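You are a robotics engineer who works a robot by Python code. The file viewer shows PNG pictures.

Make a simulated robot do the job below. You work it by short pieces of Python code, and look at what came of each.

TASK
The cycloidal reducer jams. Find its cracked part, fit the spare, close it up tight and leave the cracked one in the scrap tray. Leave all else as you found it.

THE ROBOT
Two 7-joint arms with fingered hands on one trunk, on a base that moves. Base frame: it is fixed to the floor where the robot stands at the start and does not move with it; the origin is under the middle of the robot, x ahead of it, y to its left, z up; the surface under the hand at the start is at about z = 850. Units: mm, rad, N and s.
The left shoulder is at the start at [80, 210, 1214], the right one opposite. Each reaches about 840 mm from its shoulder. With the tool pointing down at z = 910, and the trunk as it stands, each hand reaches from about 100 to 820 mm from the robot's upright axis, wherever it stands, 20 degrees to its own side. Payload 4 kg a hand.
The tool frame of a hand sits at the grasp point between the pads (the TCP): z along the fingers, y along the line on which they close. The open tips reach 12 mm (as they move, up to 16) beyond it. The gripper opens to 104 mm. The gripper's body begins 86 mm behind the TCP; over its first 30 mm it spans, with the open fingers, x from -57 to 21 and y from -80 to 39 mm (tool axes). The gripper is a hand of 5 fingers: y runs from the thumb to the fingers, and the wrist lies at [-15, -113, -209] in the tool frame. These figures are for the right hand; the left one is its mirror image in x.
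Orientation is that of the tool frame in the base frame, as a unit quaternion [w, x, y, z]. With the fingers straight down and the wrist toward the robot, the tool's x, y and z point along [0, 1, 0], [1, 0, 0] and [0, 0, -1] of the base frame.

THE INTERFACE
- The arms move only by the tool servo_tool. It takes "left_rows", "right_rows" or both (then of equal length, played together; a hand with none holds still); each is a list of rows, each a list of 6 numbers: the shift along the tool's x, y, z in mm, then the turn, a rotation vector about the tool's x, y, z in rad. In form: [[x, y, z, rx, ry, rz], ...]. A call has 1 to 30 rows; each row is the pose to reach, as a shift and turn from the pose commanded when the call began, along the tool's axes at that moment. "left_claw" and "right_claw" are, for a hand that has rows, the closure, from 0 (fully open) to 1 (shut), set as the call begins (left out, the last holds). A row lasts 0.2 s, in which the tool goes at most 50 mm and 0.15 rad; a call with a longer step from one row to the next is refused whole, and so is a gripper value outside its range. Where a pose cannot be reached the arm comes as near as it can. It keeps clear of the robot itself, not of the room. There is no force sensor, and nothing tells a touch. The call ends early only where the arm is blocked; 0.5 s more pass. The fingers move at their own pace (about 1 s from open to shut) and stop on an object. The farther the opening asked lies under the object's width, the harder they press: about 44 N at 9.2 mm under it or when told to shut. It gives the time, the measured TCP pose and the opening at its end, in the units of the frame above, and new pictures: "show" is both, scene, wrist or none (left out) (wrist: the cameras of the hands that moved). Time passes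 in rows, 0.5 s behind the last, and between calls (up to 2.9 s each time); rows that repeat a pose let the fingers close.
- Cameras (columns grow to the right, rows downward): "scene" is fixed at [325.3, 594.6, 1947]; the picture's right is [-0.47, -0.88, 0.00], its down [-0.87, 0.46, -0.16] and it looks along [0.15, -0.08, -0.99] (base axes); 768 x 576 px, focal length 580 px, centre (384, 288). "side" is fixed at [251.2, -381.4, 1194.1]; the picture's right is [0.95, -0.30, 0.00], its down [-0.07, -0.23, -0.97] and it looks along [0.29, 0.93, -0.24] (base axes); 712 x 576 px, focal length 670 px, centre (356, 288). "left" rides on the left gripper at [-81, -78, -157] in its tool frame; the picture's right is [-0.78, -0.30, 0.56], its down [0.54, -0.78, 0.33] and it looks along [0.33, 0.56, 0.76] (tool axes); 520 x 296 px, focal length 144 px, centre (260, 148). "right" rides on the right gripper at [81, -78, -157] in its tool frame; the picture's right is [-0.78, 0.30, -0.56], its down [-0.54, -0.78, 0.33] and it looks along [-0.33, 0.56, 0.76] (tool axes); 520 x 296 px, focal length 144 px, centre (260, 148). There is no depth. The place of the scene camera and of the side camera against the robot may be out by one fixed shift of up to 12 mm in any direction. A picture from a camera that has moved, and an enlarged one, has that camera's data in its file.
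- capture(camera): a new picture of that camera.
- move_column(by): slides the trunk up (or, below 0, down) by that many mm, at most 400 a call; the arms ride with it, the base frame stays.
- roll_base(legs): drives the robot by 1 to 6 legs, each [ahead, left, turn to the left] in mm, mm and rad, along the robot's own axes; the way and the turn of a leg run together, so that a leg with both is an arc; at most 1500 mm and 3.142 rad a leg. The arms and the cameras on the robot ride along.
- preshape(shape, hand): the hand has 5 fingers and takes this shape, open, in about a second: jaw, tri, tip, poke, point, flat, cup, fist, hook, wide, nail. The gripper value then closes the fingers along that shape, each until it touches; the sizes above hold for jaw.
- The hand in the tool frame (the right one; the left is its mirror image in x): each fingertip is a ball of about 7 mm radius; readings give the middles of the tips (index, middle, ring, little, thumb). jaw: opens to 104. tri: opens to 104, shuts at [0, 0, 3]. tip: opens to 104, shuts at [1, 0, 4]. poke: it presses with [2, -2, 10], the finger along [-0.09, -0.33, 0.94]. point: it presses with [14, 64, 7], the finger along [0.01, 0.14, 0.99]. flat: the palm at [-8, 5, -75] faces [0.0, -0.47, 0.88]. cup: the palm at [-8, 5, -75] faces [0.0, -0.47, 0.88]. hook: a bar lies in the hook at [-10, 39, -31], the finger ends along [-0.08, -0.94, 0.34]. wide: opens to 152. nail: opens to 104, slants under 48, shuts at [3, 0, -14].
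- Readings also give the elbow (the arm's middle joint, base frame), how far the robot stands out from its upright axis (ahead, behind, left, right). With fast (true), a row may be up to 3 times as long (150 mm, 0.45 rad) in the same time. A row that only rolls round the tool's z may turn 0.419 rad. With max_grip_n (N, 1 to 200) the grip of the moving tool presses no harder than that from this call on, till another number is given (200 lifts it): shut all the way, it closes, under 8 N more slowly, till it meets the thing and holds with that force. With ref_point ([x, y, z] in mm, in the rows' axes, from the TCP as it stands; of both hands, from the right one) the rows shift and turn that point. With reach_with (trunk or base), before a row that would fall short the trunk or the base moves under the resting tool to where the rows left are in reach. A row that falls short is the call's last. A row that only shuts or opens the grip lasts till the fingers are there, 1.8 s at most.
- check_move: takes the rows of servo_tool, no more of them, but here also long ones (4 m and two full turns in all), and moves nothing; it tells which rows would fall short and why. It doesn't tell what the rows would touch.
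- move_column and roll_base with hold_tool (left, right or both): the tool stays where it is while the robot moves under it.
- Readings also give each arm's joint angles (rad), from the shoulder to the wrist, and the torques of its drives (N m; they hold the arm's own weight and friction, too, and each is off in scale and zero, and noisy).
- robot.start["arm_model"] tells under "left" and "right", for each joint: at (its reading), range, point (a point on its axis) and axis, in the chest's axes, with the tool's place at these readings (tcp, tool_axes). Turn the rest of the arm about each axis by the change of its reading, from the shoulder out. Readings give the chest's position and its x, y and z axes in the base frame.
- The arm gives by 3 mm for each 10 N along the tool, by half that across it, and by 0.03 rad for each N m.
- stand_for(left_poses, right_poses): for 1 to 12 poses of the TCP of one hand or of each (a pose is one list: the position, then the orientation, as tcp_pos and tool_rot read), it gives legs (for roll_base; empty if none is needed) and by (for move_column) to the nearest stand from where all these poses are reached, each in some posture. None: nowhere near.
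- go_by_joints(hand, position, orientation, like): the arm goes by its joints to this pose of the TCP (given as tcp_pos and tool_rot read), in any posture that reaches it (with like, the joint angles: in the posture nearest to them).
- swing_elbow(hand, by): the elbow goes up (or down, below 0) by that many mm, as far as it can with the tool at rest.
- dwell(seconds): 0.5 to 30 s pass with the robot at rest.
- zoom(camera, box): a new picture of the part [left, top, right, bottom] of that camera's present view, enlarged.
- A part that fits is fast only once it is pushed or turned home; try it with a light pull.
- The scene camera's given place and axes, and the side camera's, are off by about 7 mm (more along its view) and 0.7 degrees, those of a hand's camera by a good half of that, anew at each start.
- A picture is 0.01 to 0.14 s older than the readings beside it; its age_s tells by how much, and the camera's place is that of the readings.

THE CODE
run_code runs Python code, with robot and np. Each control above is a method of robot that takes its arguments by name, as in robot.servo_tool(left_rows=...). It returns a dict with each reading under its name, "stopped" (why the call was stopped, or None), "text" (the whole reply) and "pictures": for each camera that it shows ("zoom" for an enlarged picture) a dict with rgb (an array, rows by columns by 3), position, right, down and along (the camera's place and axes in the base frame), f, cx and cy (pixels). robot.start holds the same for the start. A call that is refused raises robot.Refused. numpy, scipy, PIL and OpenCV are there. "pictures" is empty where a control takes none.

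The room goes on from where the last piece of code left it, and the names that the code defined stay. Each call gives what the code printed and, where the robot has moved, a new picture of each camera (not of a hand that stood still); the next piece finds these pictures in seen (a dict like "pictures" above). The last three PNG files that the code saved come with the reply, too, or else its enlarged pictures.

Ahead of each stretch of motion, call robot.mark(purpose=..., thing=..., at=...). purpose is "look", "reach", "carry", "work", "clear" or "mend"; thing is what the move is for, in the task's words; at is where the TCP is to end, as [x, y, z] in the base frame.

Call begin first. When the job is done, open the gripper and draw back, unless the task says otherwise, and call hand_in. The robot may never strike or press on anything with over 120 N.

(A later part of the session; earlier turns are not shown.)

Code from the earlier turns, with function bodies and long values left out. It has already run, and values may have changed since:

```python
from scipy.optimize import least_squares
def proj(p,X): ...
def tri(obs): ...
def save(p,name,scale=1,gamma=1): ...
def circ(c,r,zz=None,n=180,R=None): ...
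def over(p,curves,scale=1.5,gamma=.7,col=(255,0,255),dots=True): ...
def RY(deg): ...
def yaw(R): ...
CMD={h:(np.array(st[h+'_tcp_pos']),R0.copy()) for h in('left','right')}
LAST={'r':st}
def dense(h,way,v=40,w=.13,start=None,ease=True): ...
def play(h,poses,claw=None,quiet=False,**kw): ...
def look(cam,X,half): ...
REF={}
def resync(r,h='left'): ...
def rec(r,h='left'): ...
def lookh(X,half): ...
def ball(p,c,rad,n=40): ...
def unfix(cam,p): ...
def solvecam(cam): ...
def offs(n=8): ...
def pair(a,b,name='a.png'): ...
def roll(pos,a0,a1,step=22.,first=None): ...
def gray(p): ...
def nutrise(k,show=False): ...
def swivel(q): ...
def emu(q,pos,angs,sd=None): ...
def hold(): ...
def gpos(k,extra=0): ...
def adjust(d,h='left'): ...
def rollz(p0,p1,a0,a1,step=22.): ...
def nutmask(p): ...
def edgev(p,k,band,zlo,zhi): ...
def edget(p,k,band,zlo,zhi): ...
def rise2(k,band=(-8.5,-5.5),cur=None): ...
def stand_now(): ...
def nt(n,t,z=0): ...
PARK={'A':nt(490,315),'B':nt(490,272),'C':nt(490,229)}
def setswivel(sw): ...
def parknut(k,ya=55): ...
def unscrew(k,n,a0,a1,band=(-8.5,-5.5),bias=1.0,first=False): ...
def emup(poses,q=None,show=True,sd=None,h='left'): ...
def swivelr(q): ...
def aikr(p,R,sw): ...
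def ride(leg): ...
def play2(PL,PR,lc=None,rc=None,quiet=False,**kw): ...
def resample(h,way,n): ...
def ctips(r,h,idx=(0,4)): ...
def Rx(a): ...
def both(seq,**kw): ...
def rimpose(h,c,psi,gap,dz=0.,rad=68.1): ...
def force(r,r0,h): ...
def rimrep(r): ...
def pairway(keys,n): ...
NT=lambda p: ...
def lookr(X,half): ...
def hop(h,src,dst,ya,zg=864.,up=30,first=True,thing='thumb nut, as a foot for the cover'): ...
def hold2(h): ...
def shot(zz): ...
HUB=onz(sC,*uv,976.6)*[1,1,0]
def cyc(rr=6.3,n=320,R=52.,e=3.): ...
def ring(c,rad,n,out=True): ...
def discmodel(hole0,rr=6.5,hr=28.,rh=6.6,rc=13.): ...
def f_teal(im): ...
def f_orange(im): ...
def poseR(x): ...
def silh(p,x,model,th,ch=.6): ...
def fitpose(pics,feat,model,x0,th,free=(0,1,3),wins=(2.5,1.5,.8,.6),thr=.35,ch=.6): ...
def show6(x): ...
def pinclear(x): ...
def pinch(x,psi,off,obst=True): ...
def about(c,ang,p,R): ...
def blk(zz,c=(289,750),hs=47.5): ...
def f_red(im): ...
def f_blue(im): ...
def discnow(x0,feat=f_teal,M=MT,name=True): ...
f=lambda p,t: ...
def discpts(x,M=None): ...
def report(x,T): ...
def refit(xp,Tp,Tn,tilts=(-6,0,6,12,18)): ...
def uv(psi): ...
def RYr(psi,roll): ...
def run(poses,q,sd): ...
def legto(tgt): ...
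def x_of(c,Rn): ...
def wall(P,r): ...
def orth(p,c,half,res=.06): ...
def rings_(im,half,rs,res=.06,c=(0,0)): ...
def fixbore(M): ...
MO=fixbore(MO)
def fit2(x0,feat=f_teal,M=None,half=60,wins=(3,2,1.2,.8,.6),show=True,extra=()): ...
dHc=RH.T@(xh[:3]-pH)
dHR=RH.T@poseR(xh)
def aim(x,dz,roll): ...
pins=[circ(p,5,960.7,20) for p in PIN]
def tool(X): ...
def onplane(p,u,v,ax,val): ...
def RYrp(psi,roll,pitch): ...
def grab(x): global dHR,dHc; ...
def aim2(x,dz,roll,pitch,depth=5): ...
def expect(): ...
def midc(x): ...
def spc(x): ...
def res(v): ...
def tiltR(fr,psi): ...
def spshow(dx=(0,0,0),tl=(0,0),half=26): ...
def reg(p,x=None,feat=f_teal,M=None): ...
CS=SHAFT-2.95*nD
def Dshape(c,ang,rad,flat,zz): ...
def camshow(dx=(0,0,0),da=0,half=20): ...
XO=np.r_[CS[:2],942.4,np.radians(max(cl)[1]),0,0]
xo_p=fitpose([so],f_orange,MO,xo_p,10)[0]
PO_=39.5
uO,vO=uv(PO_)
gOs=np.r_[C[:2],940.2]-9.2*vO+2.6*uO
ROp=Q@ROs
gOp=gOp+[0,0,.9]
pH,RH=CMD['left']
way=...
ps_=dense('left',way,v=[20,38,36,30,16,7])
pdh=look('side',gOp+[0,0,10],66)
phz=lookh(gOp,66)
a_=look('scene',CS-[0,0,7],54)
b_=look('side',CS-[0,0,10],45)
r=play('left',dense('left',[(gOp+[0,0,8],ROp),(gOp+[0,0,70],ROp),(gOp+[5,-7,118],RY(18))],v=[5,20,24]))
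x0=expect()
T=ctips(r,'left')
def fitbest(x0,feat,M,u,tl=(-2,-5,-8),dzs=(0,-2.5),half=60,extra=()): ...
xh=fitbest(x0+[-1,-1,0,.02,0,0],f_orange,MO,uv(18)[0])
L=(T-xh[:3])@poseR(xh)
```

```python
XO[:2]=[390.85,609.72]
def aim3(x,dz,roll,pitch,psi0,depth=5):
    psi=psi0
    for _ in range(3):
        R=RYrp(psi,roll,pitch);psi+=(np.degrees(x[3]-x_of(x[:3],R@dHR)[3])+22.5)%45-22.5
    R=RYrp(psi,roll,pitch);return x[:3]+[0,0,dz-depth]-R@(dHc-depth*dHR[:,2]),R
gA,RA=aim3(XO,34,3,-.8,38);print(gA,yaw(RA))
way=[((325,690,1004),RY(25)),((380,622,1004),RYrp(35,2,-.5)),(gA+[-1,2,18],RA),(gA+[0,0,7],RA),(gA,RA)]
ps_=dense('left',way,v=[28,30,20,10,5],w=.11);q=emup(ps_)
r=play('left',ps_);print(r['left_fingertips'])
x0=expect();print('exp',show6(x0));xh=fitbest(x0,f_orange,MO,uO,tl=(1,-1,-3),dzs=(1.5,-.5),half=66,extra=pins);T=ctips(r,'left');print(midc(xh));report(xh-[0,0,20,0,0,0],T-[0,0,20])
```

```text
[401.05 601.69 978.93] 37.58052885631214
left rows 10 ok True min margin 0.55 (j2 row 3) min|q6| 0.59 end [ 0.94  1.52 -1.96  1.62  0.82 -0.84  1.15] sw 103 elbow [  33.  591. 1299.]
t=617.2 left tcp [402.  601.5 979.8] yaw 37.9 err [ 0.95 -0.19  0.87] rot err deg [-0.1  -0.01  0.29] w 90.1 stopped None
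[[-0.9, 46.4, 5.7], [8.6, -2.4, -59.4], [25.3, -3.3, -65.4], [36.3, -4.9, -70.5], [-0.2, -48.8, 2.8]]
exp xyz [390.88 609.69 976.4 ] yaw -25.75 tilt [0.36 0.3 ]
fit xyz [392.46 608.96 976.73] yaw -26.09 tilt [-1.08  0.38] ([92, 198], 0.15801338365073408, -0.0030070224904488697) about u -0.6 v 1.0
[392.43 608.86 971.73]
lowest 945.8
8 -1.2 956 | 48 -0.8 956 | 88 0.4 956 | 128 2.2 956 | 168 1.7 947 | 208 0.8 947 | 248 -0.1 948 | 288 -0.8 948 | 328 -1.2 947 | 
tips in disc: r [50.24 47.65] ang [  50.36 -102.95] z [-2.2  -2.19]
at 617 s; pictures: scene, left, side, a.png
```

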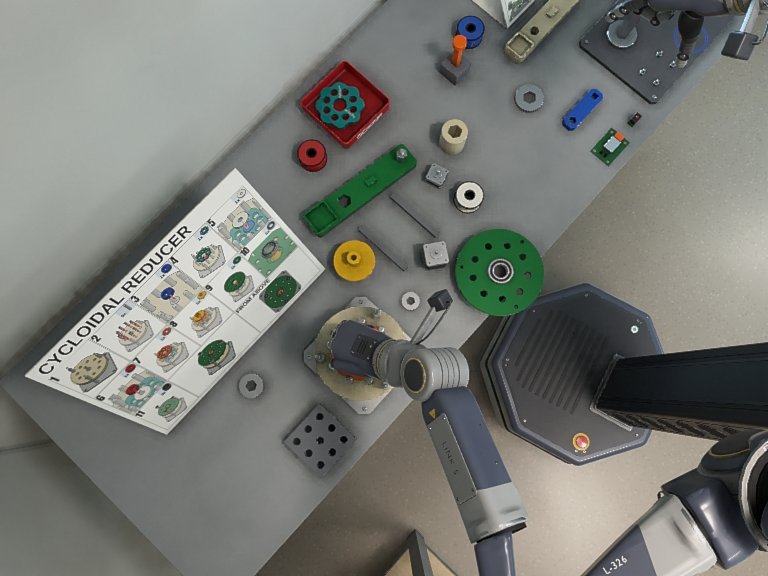

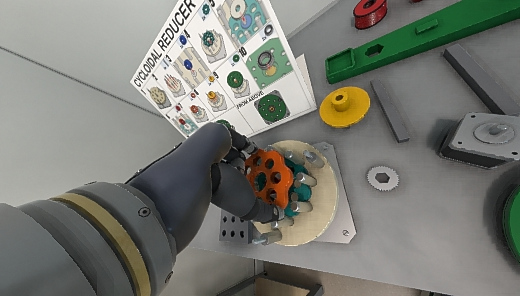

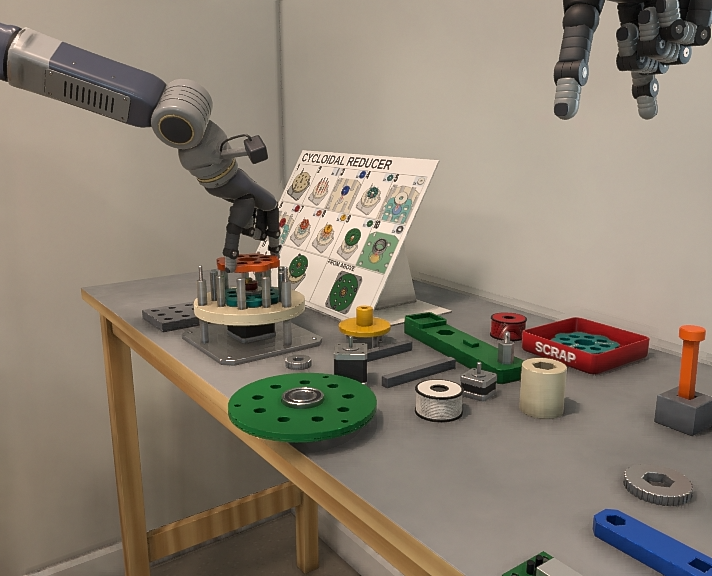

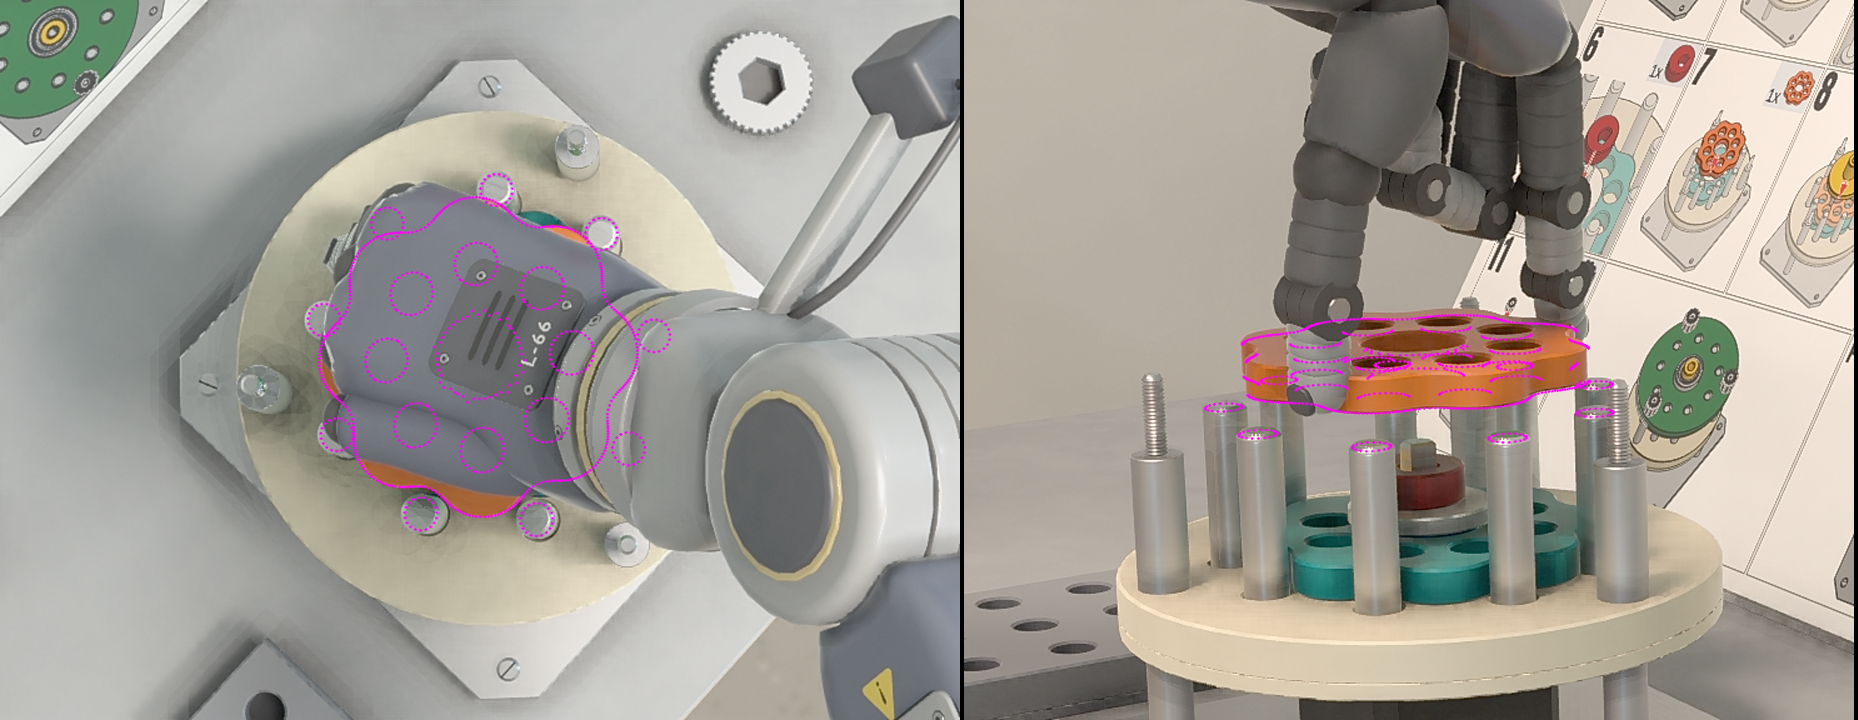

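```python
grab(xh)
a1=aim3(XO,32,3.3,-1.3,38);a2=aim3(XO,24,3.3,-1.3,38);a3=aim3(XO,13,3.3,-1.3,38)
r0_=LAST['r'];r=play('left',dense('left',[a1,a2,a3],v=[2.5,3,3.5]));print(r['left_fingertips'],force(r,r0_,'left'))
x0=expect();print('exp',show6(x0));xh=fitbest(x0,f_orange,MO,uO,tl=(1,-1),dzs=(.5,-.5),half=66,extra=pins);T=ctips(r,'left');print(midc(xh));report(xh,T)
phz=lookh(xh[:3]-[0,0,5],45);save(over(phz,[],2,gamma=.6),'b.png')
```

```text
t=621.5 left tcp [399.7 602.7 956.6] yaw 38.2 err [ 0.22  0.17 -0.96] rot err deg [-0.07 -0.21  0.3 ] w 89.8 stopped None
[[-0.3, 46.4, 6.2], [8.6, -2.4, -59.4], [25.3, -3.3, -65.4], [36.3, -4.9, -70.5], [-0.3, -47.6, 2.2]] [ 3.32  1.25 -3.05]
exp xyz [390.86 609.77 955.4 ] yaw -25.75 tilt [-0.54  0.16]
fit xyz [390.85 610.26 954.32] yaw -25.88 tilt [-0.63 -1.57] ([92, 121], 0.17071047798331587, 0.01620460939080204) about u -1.5 v -0.8
[390.99 610.21 949.32]
lowest 942.9
8 0.5 946 | 48 0.2 945 | 88 -0.0 954 | 128 0.1 953 | 168 0.7 953 | 208 0.9 953 | 248 1.0 944 | 288 0.9 945 | 328 0.7 946 | 
tips in disc: r [49.85 46.92] ang [  50.71 -101.92] z [-2.92  0.34]
at 624 s; pictures: scene, left, side, a.png, b.png
```

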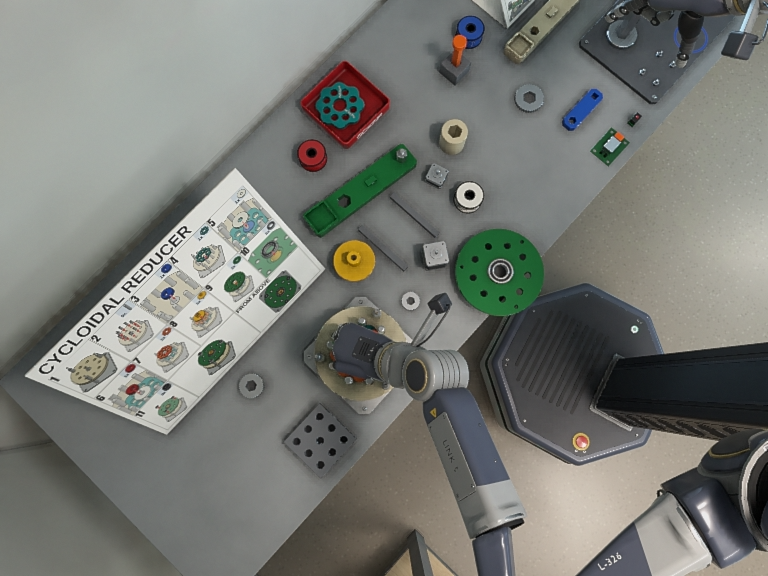

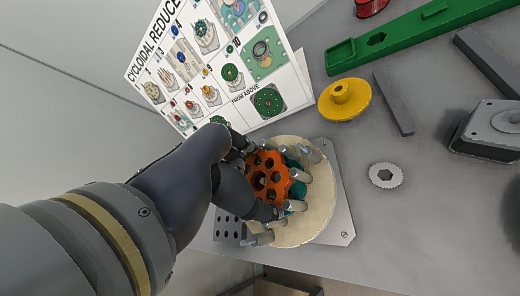

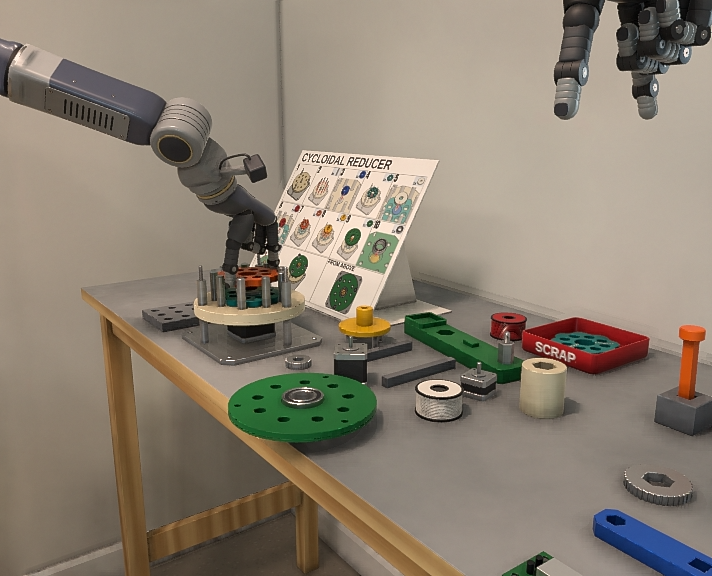

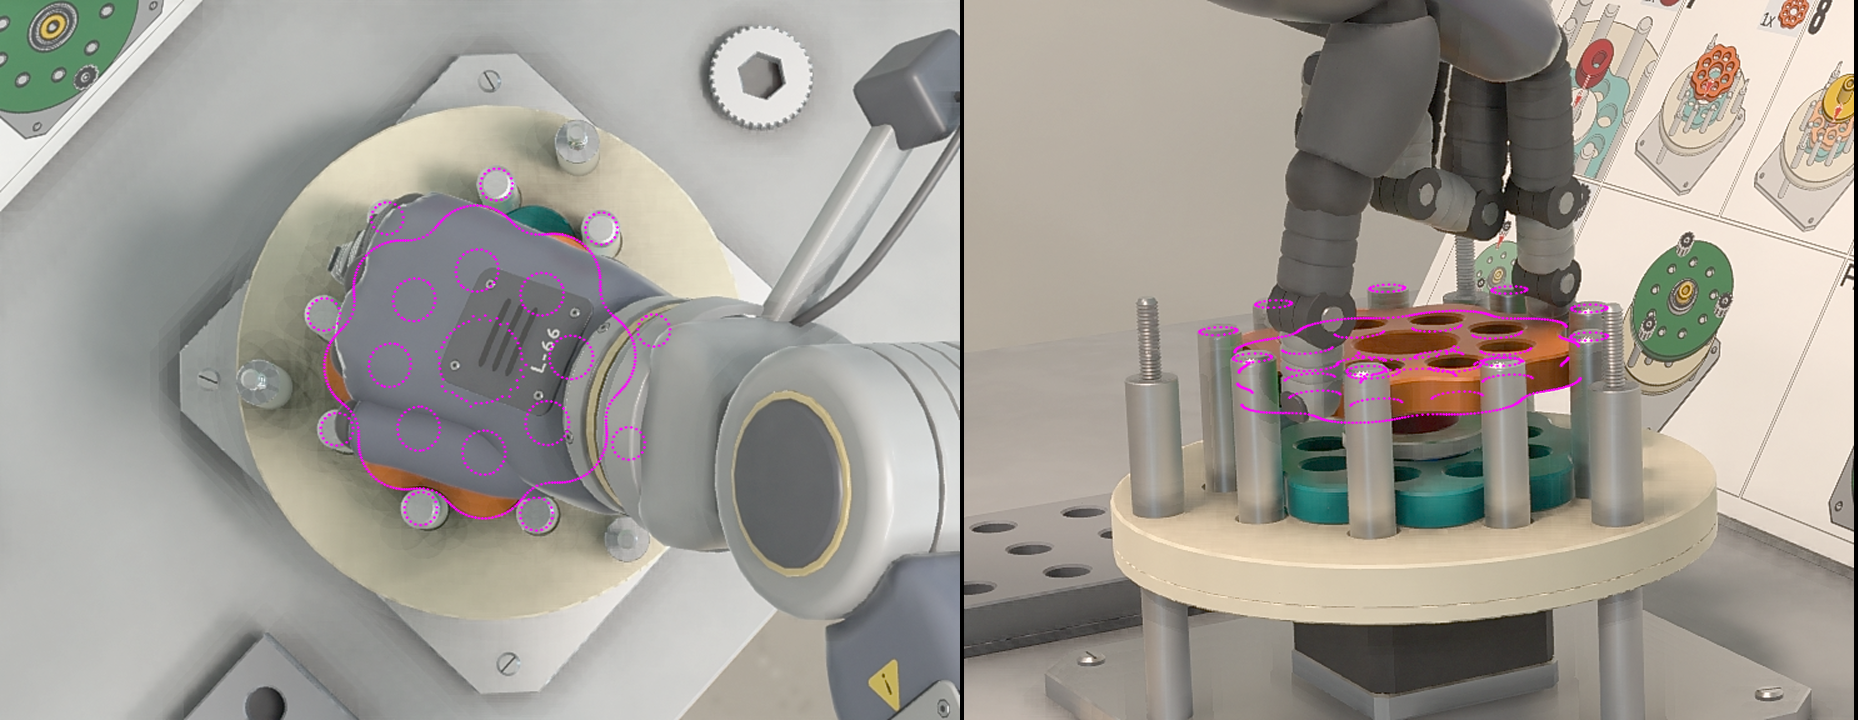

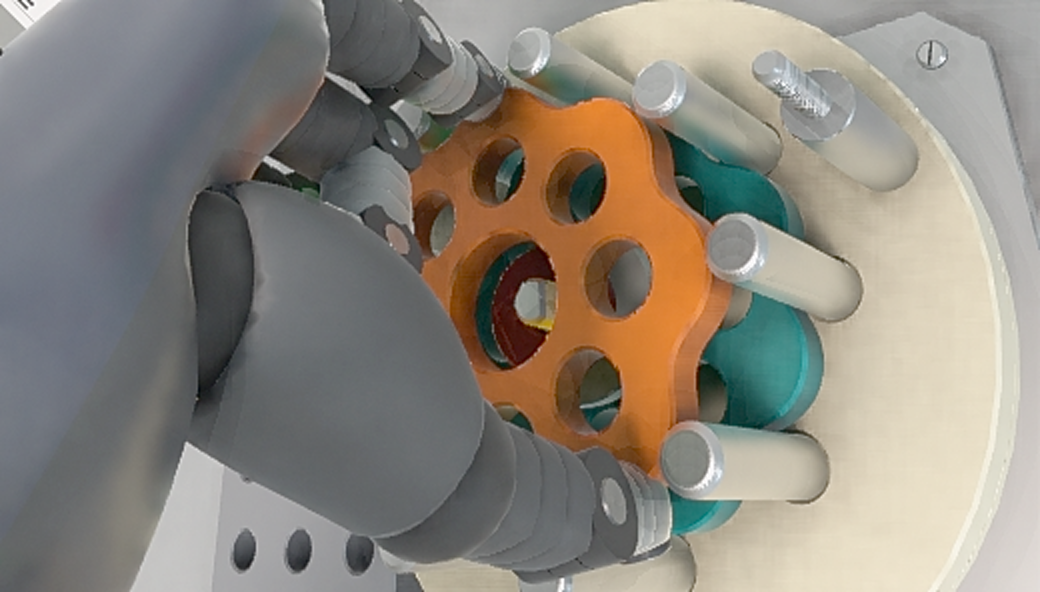

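```python
XOc=XO+[-.1,-.35,0,0,0,0]
b1=aim3(XOc,8,3.5,-1.3,38);b2=aim3(XOc,.3,3.5,-1.3,38)
r0_=LAST['r'];r=play('left',dense('left',[b1,b2],v=[1.7,2]));print(r['left_fingertips'],force(r,r0_,'left'))
x0=expect();print('exp',show6(x0));xh=fitbest(x0,f_orange,MO,uO,tl=(1,-1),dzs=(.5,-.5),half=66,extra=pins);T=ctips(r,'left');print(midc(xh))
phz=lookh(xh[:3]-[0,0,2],35);save(over(phz,[],2,gamma=.6),'b.png')
```

```text
t=627.6 left tcp [400.2 600.7 945.8] yaw 38.2 err [ 0.8  -1.46  0.98] rot err deg [-0.23 -0.34  0.3 ] w 89.8 stopped None
[[-0.3, 46.4, 6.2], [8.6, -2.4, -59.4], [25.3, -3.3, -65.4], [36.3, -4.9, -70.5], [-0.3, -47.6, 2.2]] [-0.84 -0.87  0.63]
exp xyz [390.77 609.4  942.7 ] yaw -25.75 tilt [-0.38  0.28]
fit xyz [390.85 610.06 943.45] yaw -26.17 tilt [ 0.14 -0.81] ([91, 96], 0.09598571113218245, -0.0034228891790046537) about u -0.4 v -0.7
[390.93 610.07 938.46]
at 630 s; pictures: scene, left, side, a.png, b.png
```

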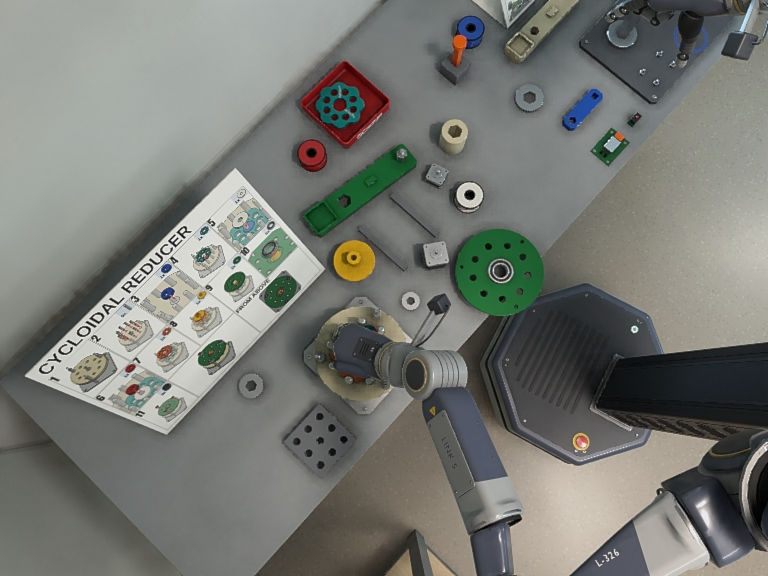

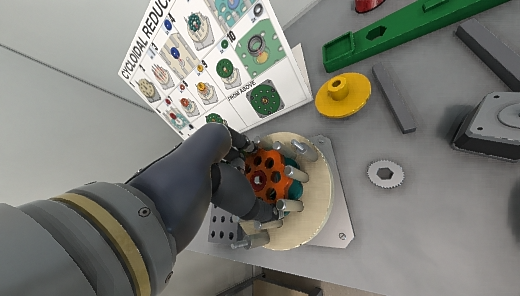

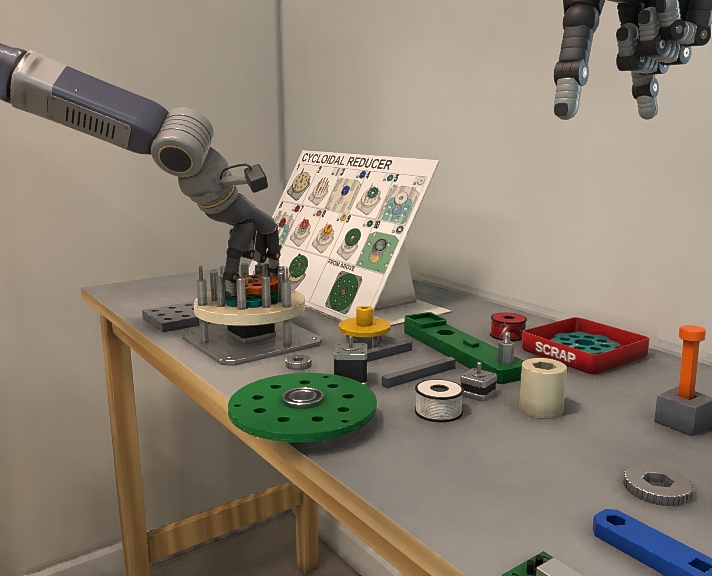

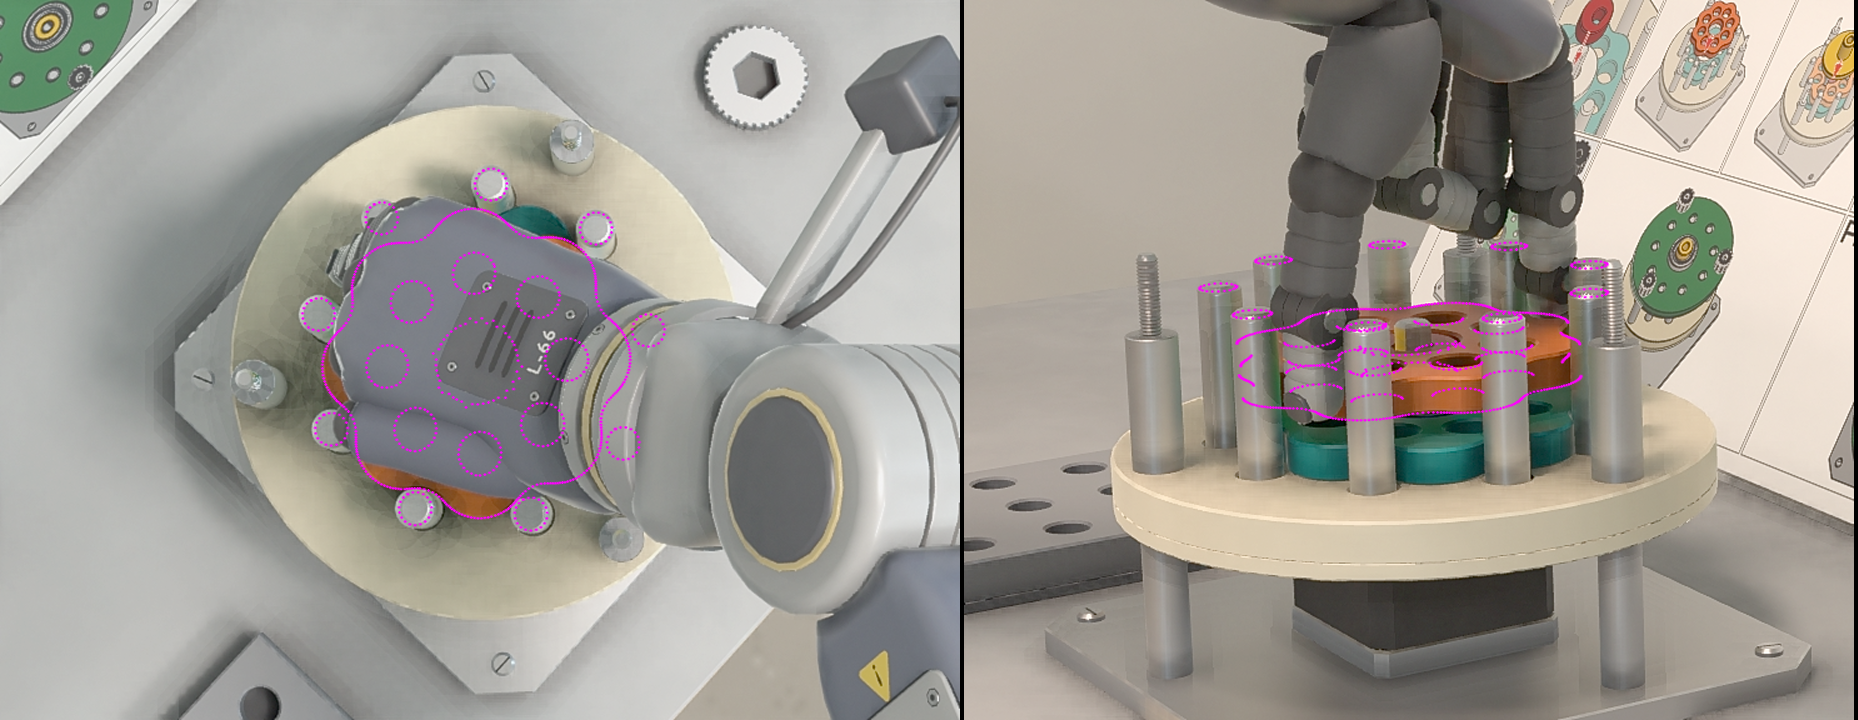

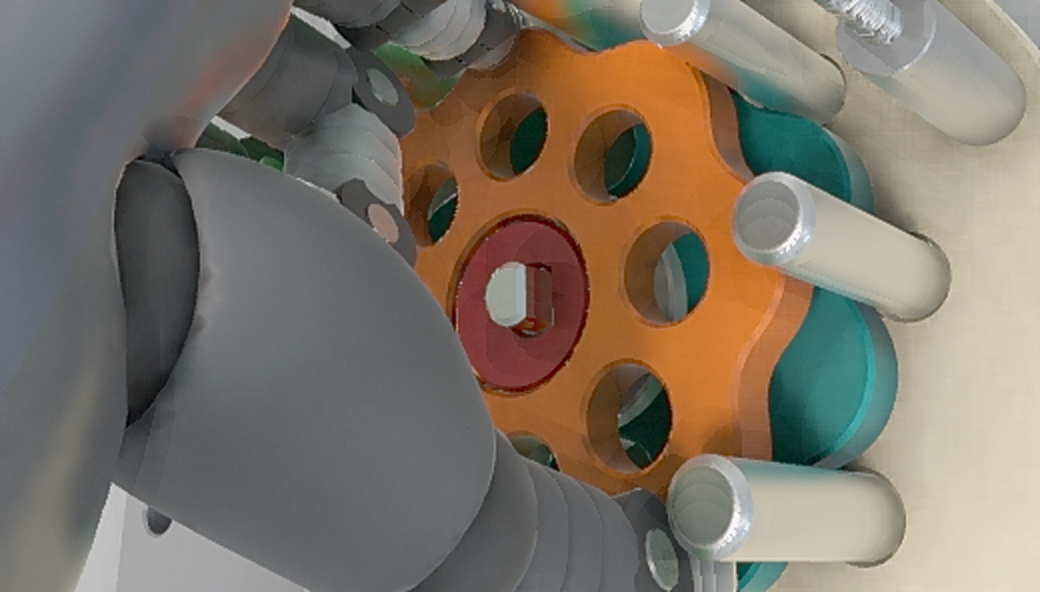

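```python
pH,RH=CMD['left'];play('left',[(pH-[0,0,.7],RH)],quiet=True);pH,RH=CMD['left']
robot.mark(purpose='clear',thing='orange disc',at=list(map(float,pH+[0,0,56])))
r=play('left',hold2('left'),claw=.03);print(r['left_fingertips'])
print(PARK['flange'],HUB)
FL=np.array([552,537,885.]);sF=look('scene',FL,45);dF=look('side',FL,42);save(over(sF,[],1.3),'a.png');save(over(dF,[],1.5,gamma=.55),'b.png')
rF=lookr(FL,40);save(over(rF,[],2,gamma=.6),'c.png')
```

```text
t=634.4 left tcp [399.9 600.7 945.3] yaw 38.2 err [ 0.5  -1.46  1.18] rot err deg [-0.23 -0.34  0.3 ] w 98.1 stopped None
[[0.1, 57.0, 3.1], [8.6, -4.4, -47.4], [24.8, -7.1, -56.2], [36.1, -8.4, -61.6], [-0.6, -58.2, 2.2]]
[551.92 536.8    0.  ] [391.7  607.28   0.  ]
at 636 s; pictures: scene, left, side, a.png, b.png, c.png
```

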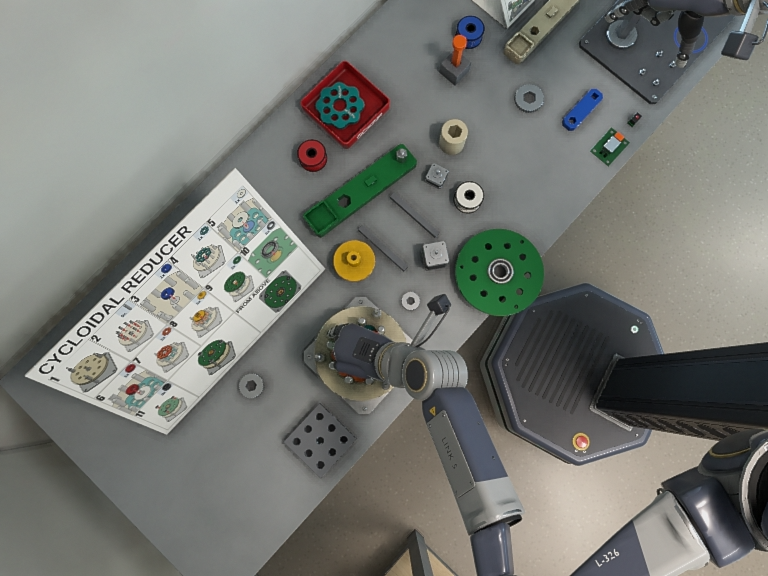

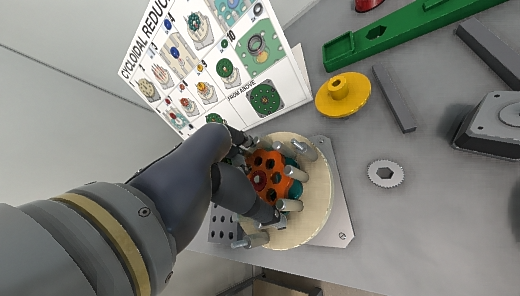

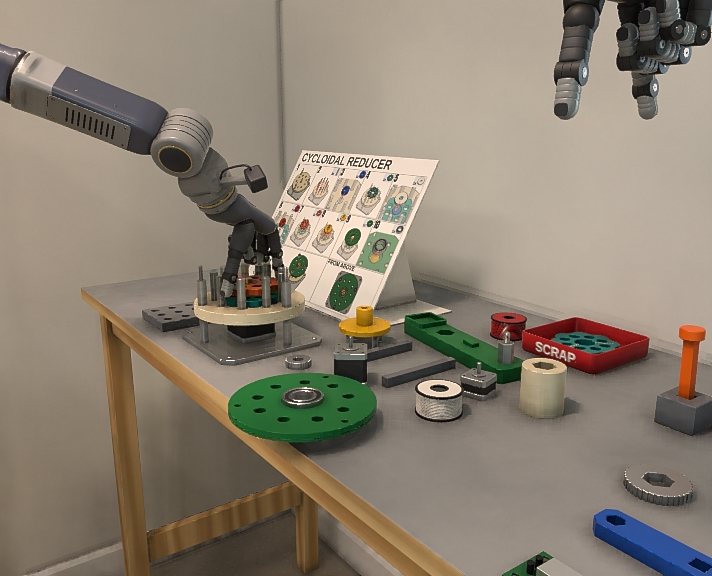

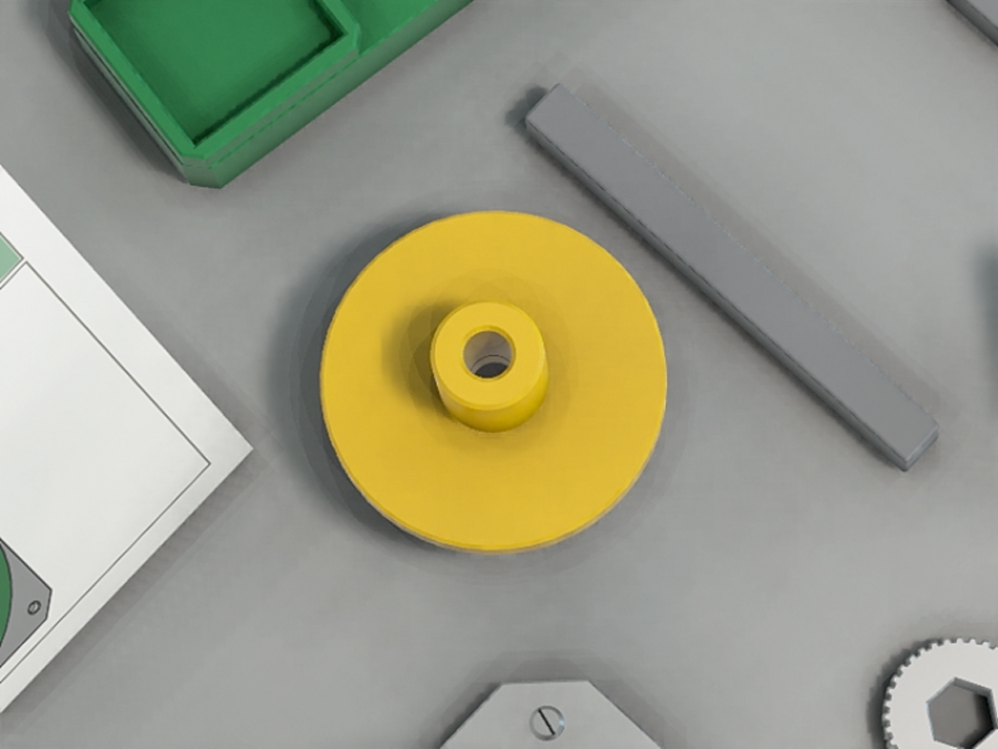

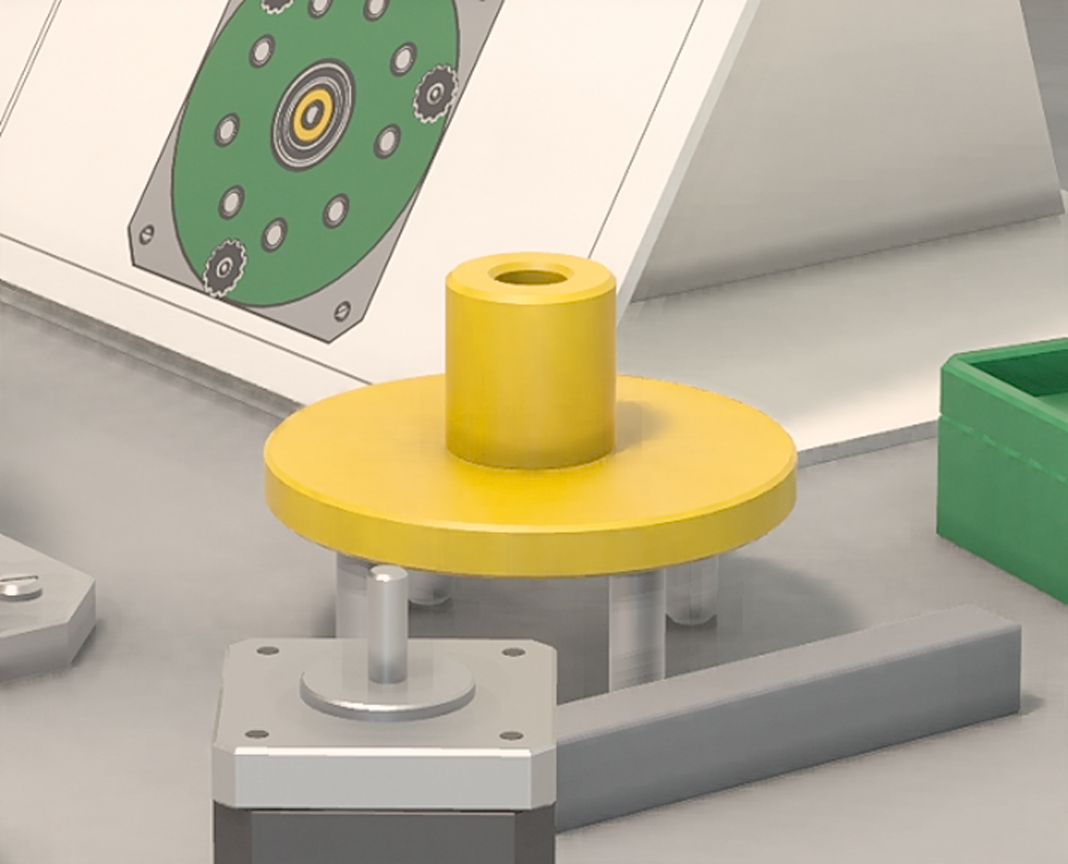

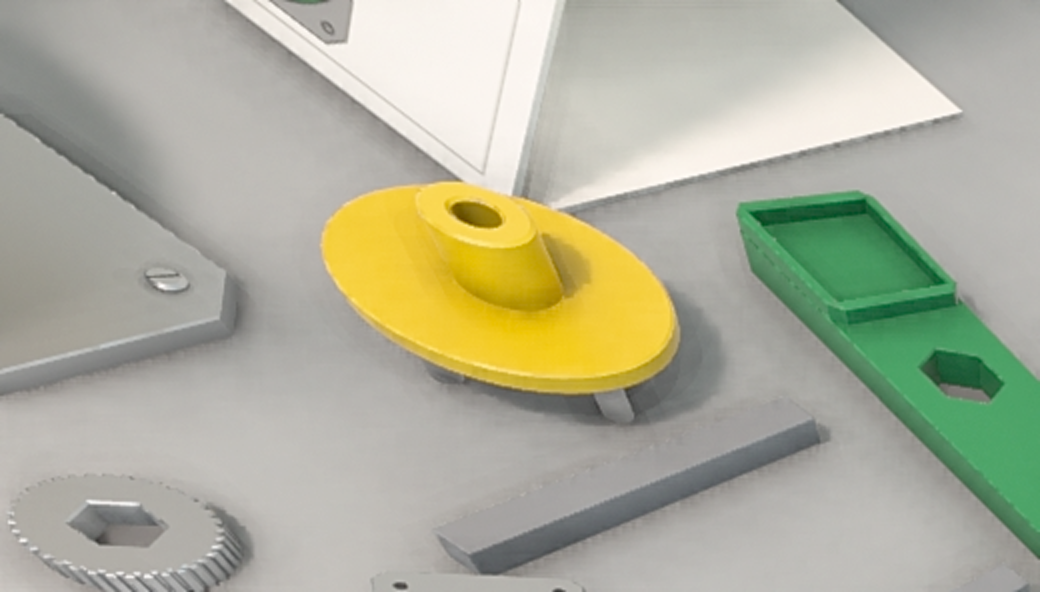

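```python
Ht,e=tri([(sF,489/1.3,352/1.3),(dF,530.5/1.5,272/1.5)]);print(Ht,e)
def flange(x,hub=12.,hh=24.,R_=37.,th=6.5,L=58.,rp=3.75,rc=28.):
    """x: centre of the hub's top, yaw of a pin, tilts"""
    R=poseR(x);c=x[:3];n=R[:,2];cur=[circ(c-.8*n,hub,None,50,R),circ(c-hh*n,hub,None,50,R),circ(c-(hh+.6)*n,R_,None,110,R),circ(c-(hh+th-.5)*n,R_,None,110,R)]
    for k in range(4):
        b=c+R@[rc*np.cos(k*np.pi/2),rc*np.sin(k*np.pi/2),-L];cur+=[circ(b+n*.7,rp,None,20,R),circ(b+n*12,rp,None,20,R)]
    return cur
# pin yaw from the four pins' columns
obs=[(637,640),(693,595),(430,590),(363,600)]
def res(v):
    out=[]
    for k,(u_,v_) in enumerate(obs):
        a=v[0]+k*np.pi/2;P0=np.r_[Ht[:2]+v[1]*np.array([np.cos(a),np.sin(a)]),0]
        uv_=proj(dF,np.array([P0+[0,0,850],P0+[0,0,880]]))*1.5;out.append(np.interp(v_,uv_[::-1,1],uv_[::-1,0])-u_)
    return out
s_=least_squares(res,[np.radians(-75),28]);print(np.degrees(s_.x[0]),s_.x[1],s_.fun)
xf=np.r_[Ht,s_.x[0],0,0];cur=flange(xf,L=Ht[2]-850)
save(over(sF,cur[:4],1.3),'a.png');save(over(dF,cur,1.5,gamma=.55),'b.png')
```

```text
[552.13 537.6  908.94] [np.float64(0.016884302609887582), np.float64(0.016884302609818998)]
-75.89405400115652 28.625587049696993 [-1.29 -0.83 -1.32 -0.84]
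at 636 s; pictures: a.png, b.png
```

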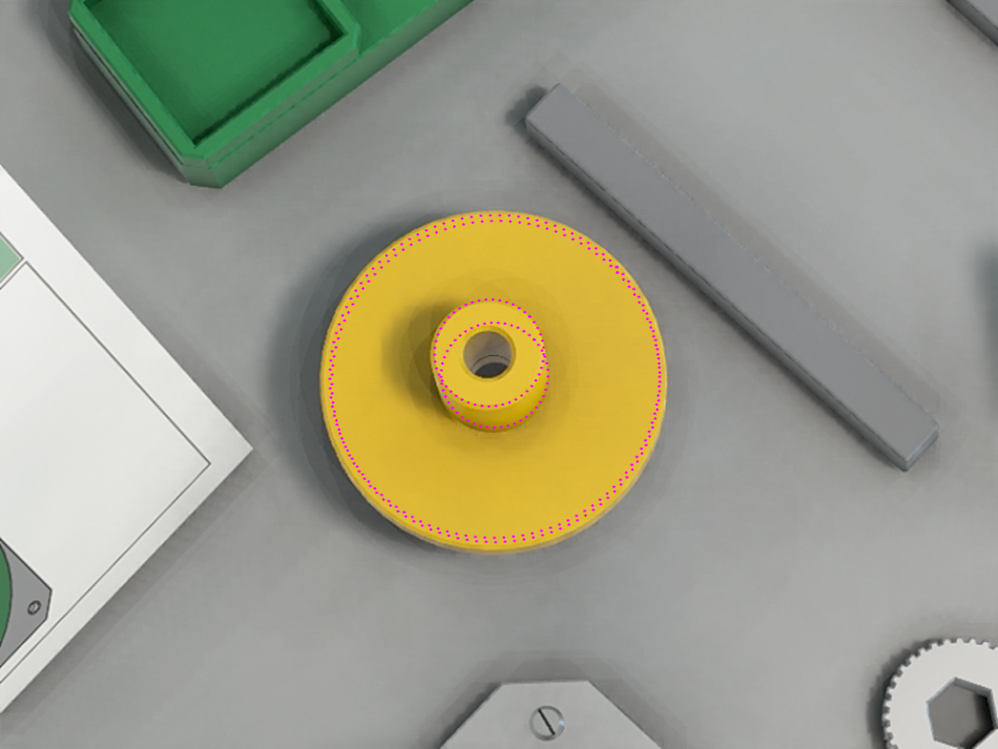

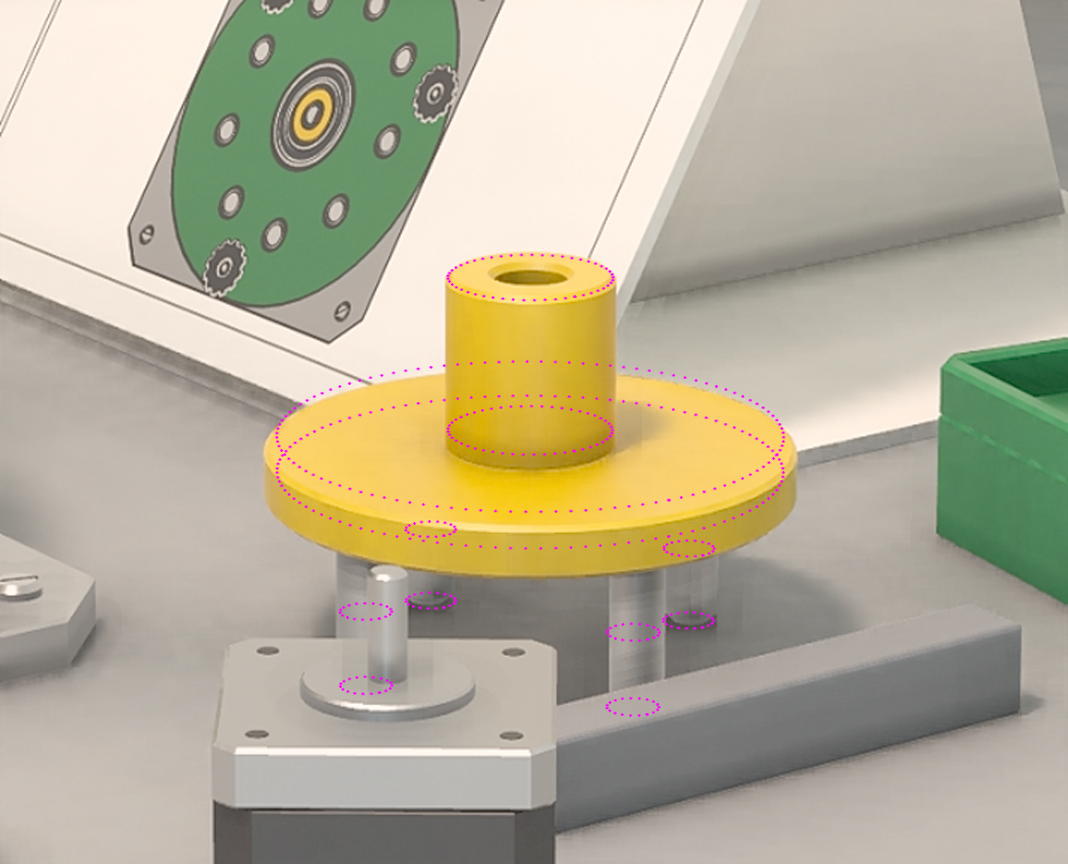

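```python
import functools
flange=functools.partial(flange,hub=12.35,hh=26.,R_=38.7,th=8.,L=59.,rp=4.,rc=28.6)
YF=28.;RF=RY(YF);gF=Ht+[0,0,-8.7]+1.2*uv(YF)[0]
pH,RH=CMD['left'];Rup=RY(yaw(RH))
w1=[(pH+[0,0,10],RH),(pH+[0,0,40],Rup)]
w2=[(pH+[6,-3,56],Rup),((490,565,998),RY(32)),(gF+[-8,3,70],RF),(gF+[0,0,35],RF),(gF+[0,0,12],RF),(gF,RF)]
p1=dense('left',w1,v=[7,15]);p2=dense('left',w2,v=[20,35,32,24,14,7],start=w1[-1]);q=emup(p1+p2)
q2=emup(dense('left',[(gF+[0,0,140],RF),((392,607,1040),RY(33)),((392,607,968),RY(33))],start=(gF,RF)),q)
play('left',p1,quiet=True)
robot.mark(purpose='reach',thing='yellow output flange',at=list(map(float,gF)))
r=play('left',p2,claw=.63);T=ctips(r,'left');print(T,r['left_fingertips'])
pdh=look('side',Ht-[0,0,12],45);phz=lookh(Ht-[0,0,15],45)
pair(over(pdh,[ball(pdh,t,7) for t in T]+flange(xf),1.2),over(phz,[ball(phz,t,7) for t in T]+flange(xf)[:4],1.8),'a.png')
a_=look('scene',XO[:3],56);b_=look('side',XO[:3]-[0,0,8],52);REF['s_or_on']=a_
o=fitpose([a_],f_orange,MO,XO,10);print(show6(o[0]),o[1:]);XOs=o[0]
pair(over(a_,[silh(a_,XOs,MO,10)[0]],1.3),over(b_,[silh(b_,XOs,MO,10)[0]]+pins,1.2),'b.png')
```

```text
left rows 17 ok True min margin 0.59 (j3 row 0) min|q6| 0.68 end [ 0.43  1.3  -1.9   1.05  0.93 -0.68  0.96] sw 98 elbow [ 175.  547. 1230.]
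left rows 11 ok True min margin 0.55 (j2 row 7) min|q6| 0.72 end [ 1.02  1.47 -1.93  1.6   0.91 -0.74  0.93] sw 100 elbow [   7.  589. 1279.]
t=643.3 left tcp [553.7 539.7 900.9] yaw 28.4 err [0.51 1.53 0.66] rot err deg [-0.12 -0.2   0.41] w 39.0 stopped None
[[577.43 550.72 896.84]
 [529.61 525.85 897.54]] [[-0.3, 27.3, 3.4], [8.5, -4.2, -47.3], [25.3, -7.0, -55.4], [36.1, -8.4, -61.6], [0.2, -26.6, 2.7]]
xyz [390.37 609.88 942.4 ] yaw 18.66 tilt [0. 0.] ([458], 0.1701889802077497, 0.031242604348210384)
at 645 s; pictures: scene, left, side, a.png, b.png
```

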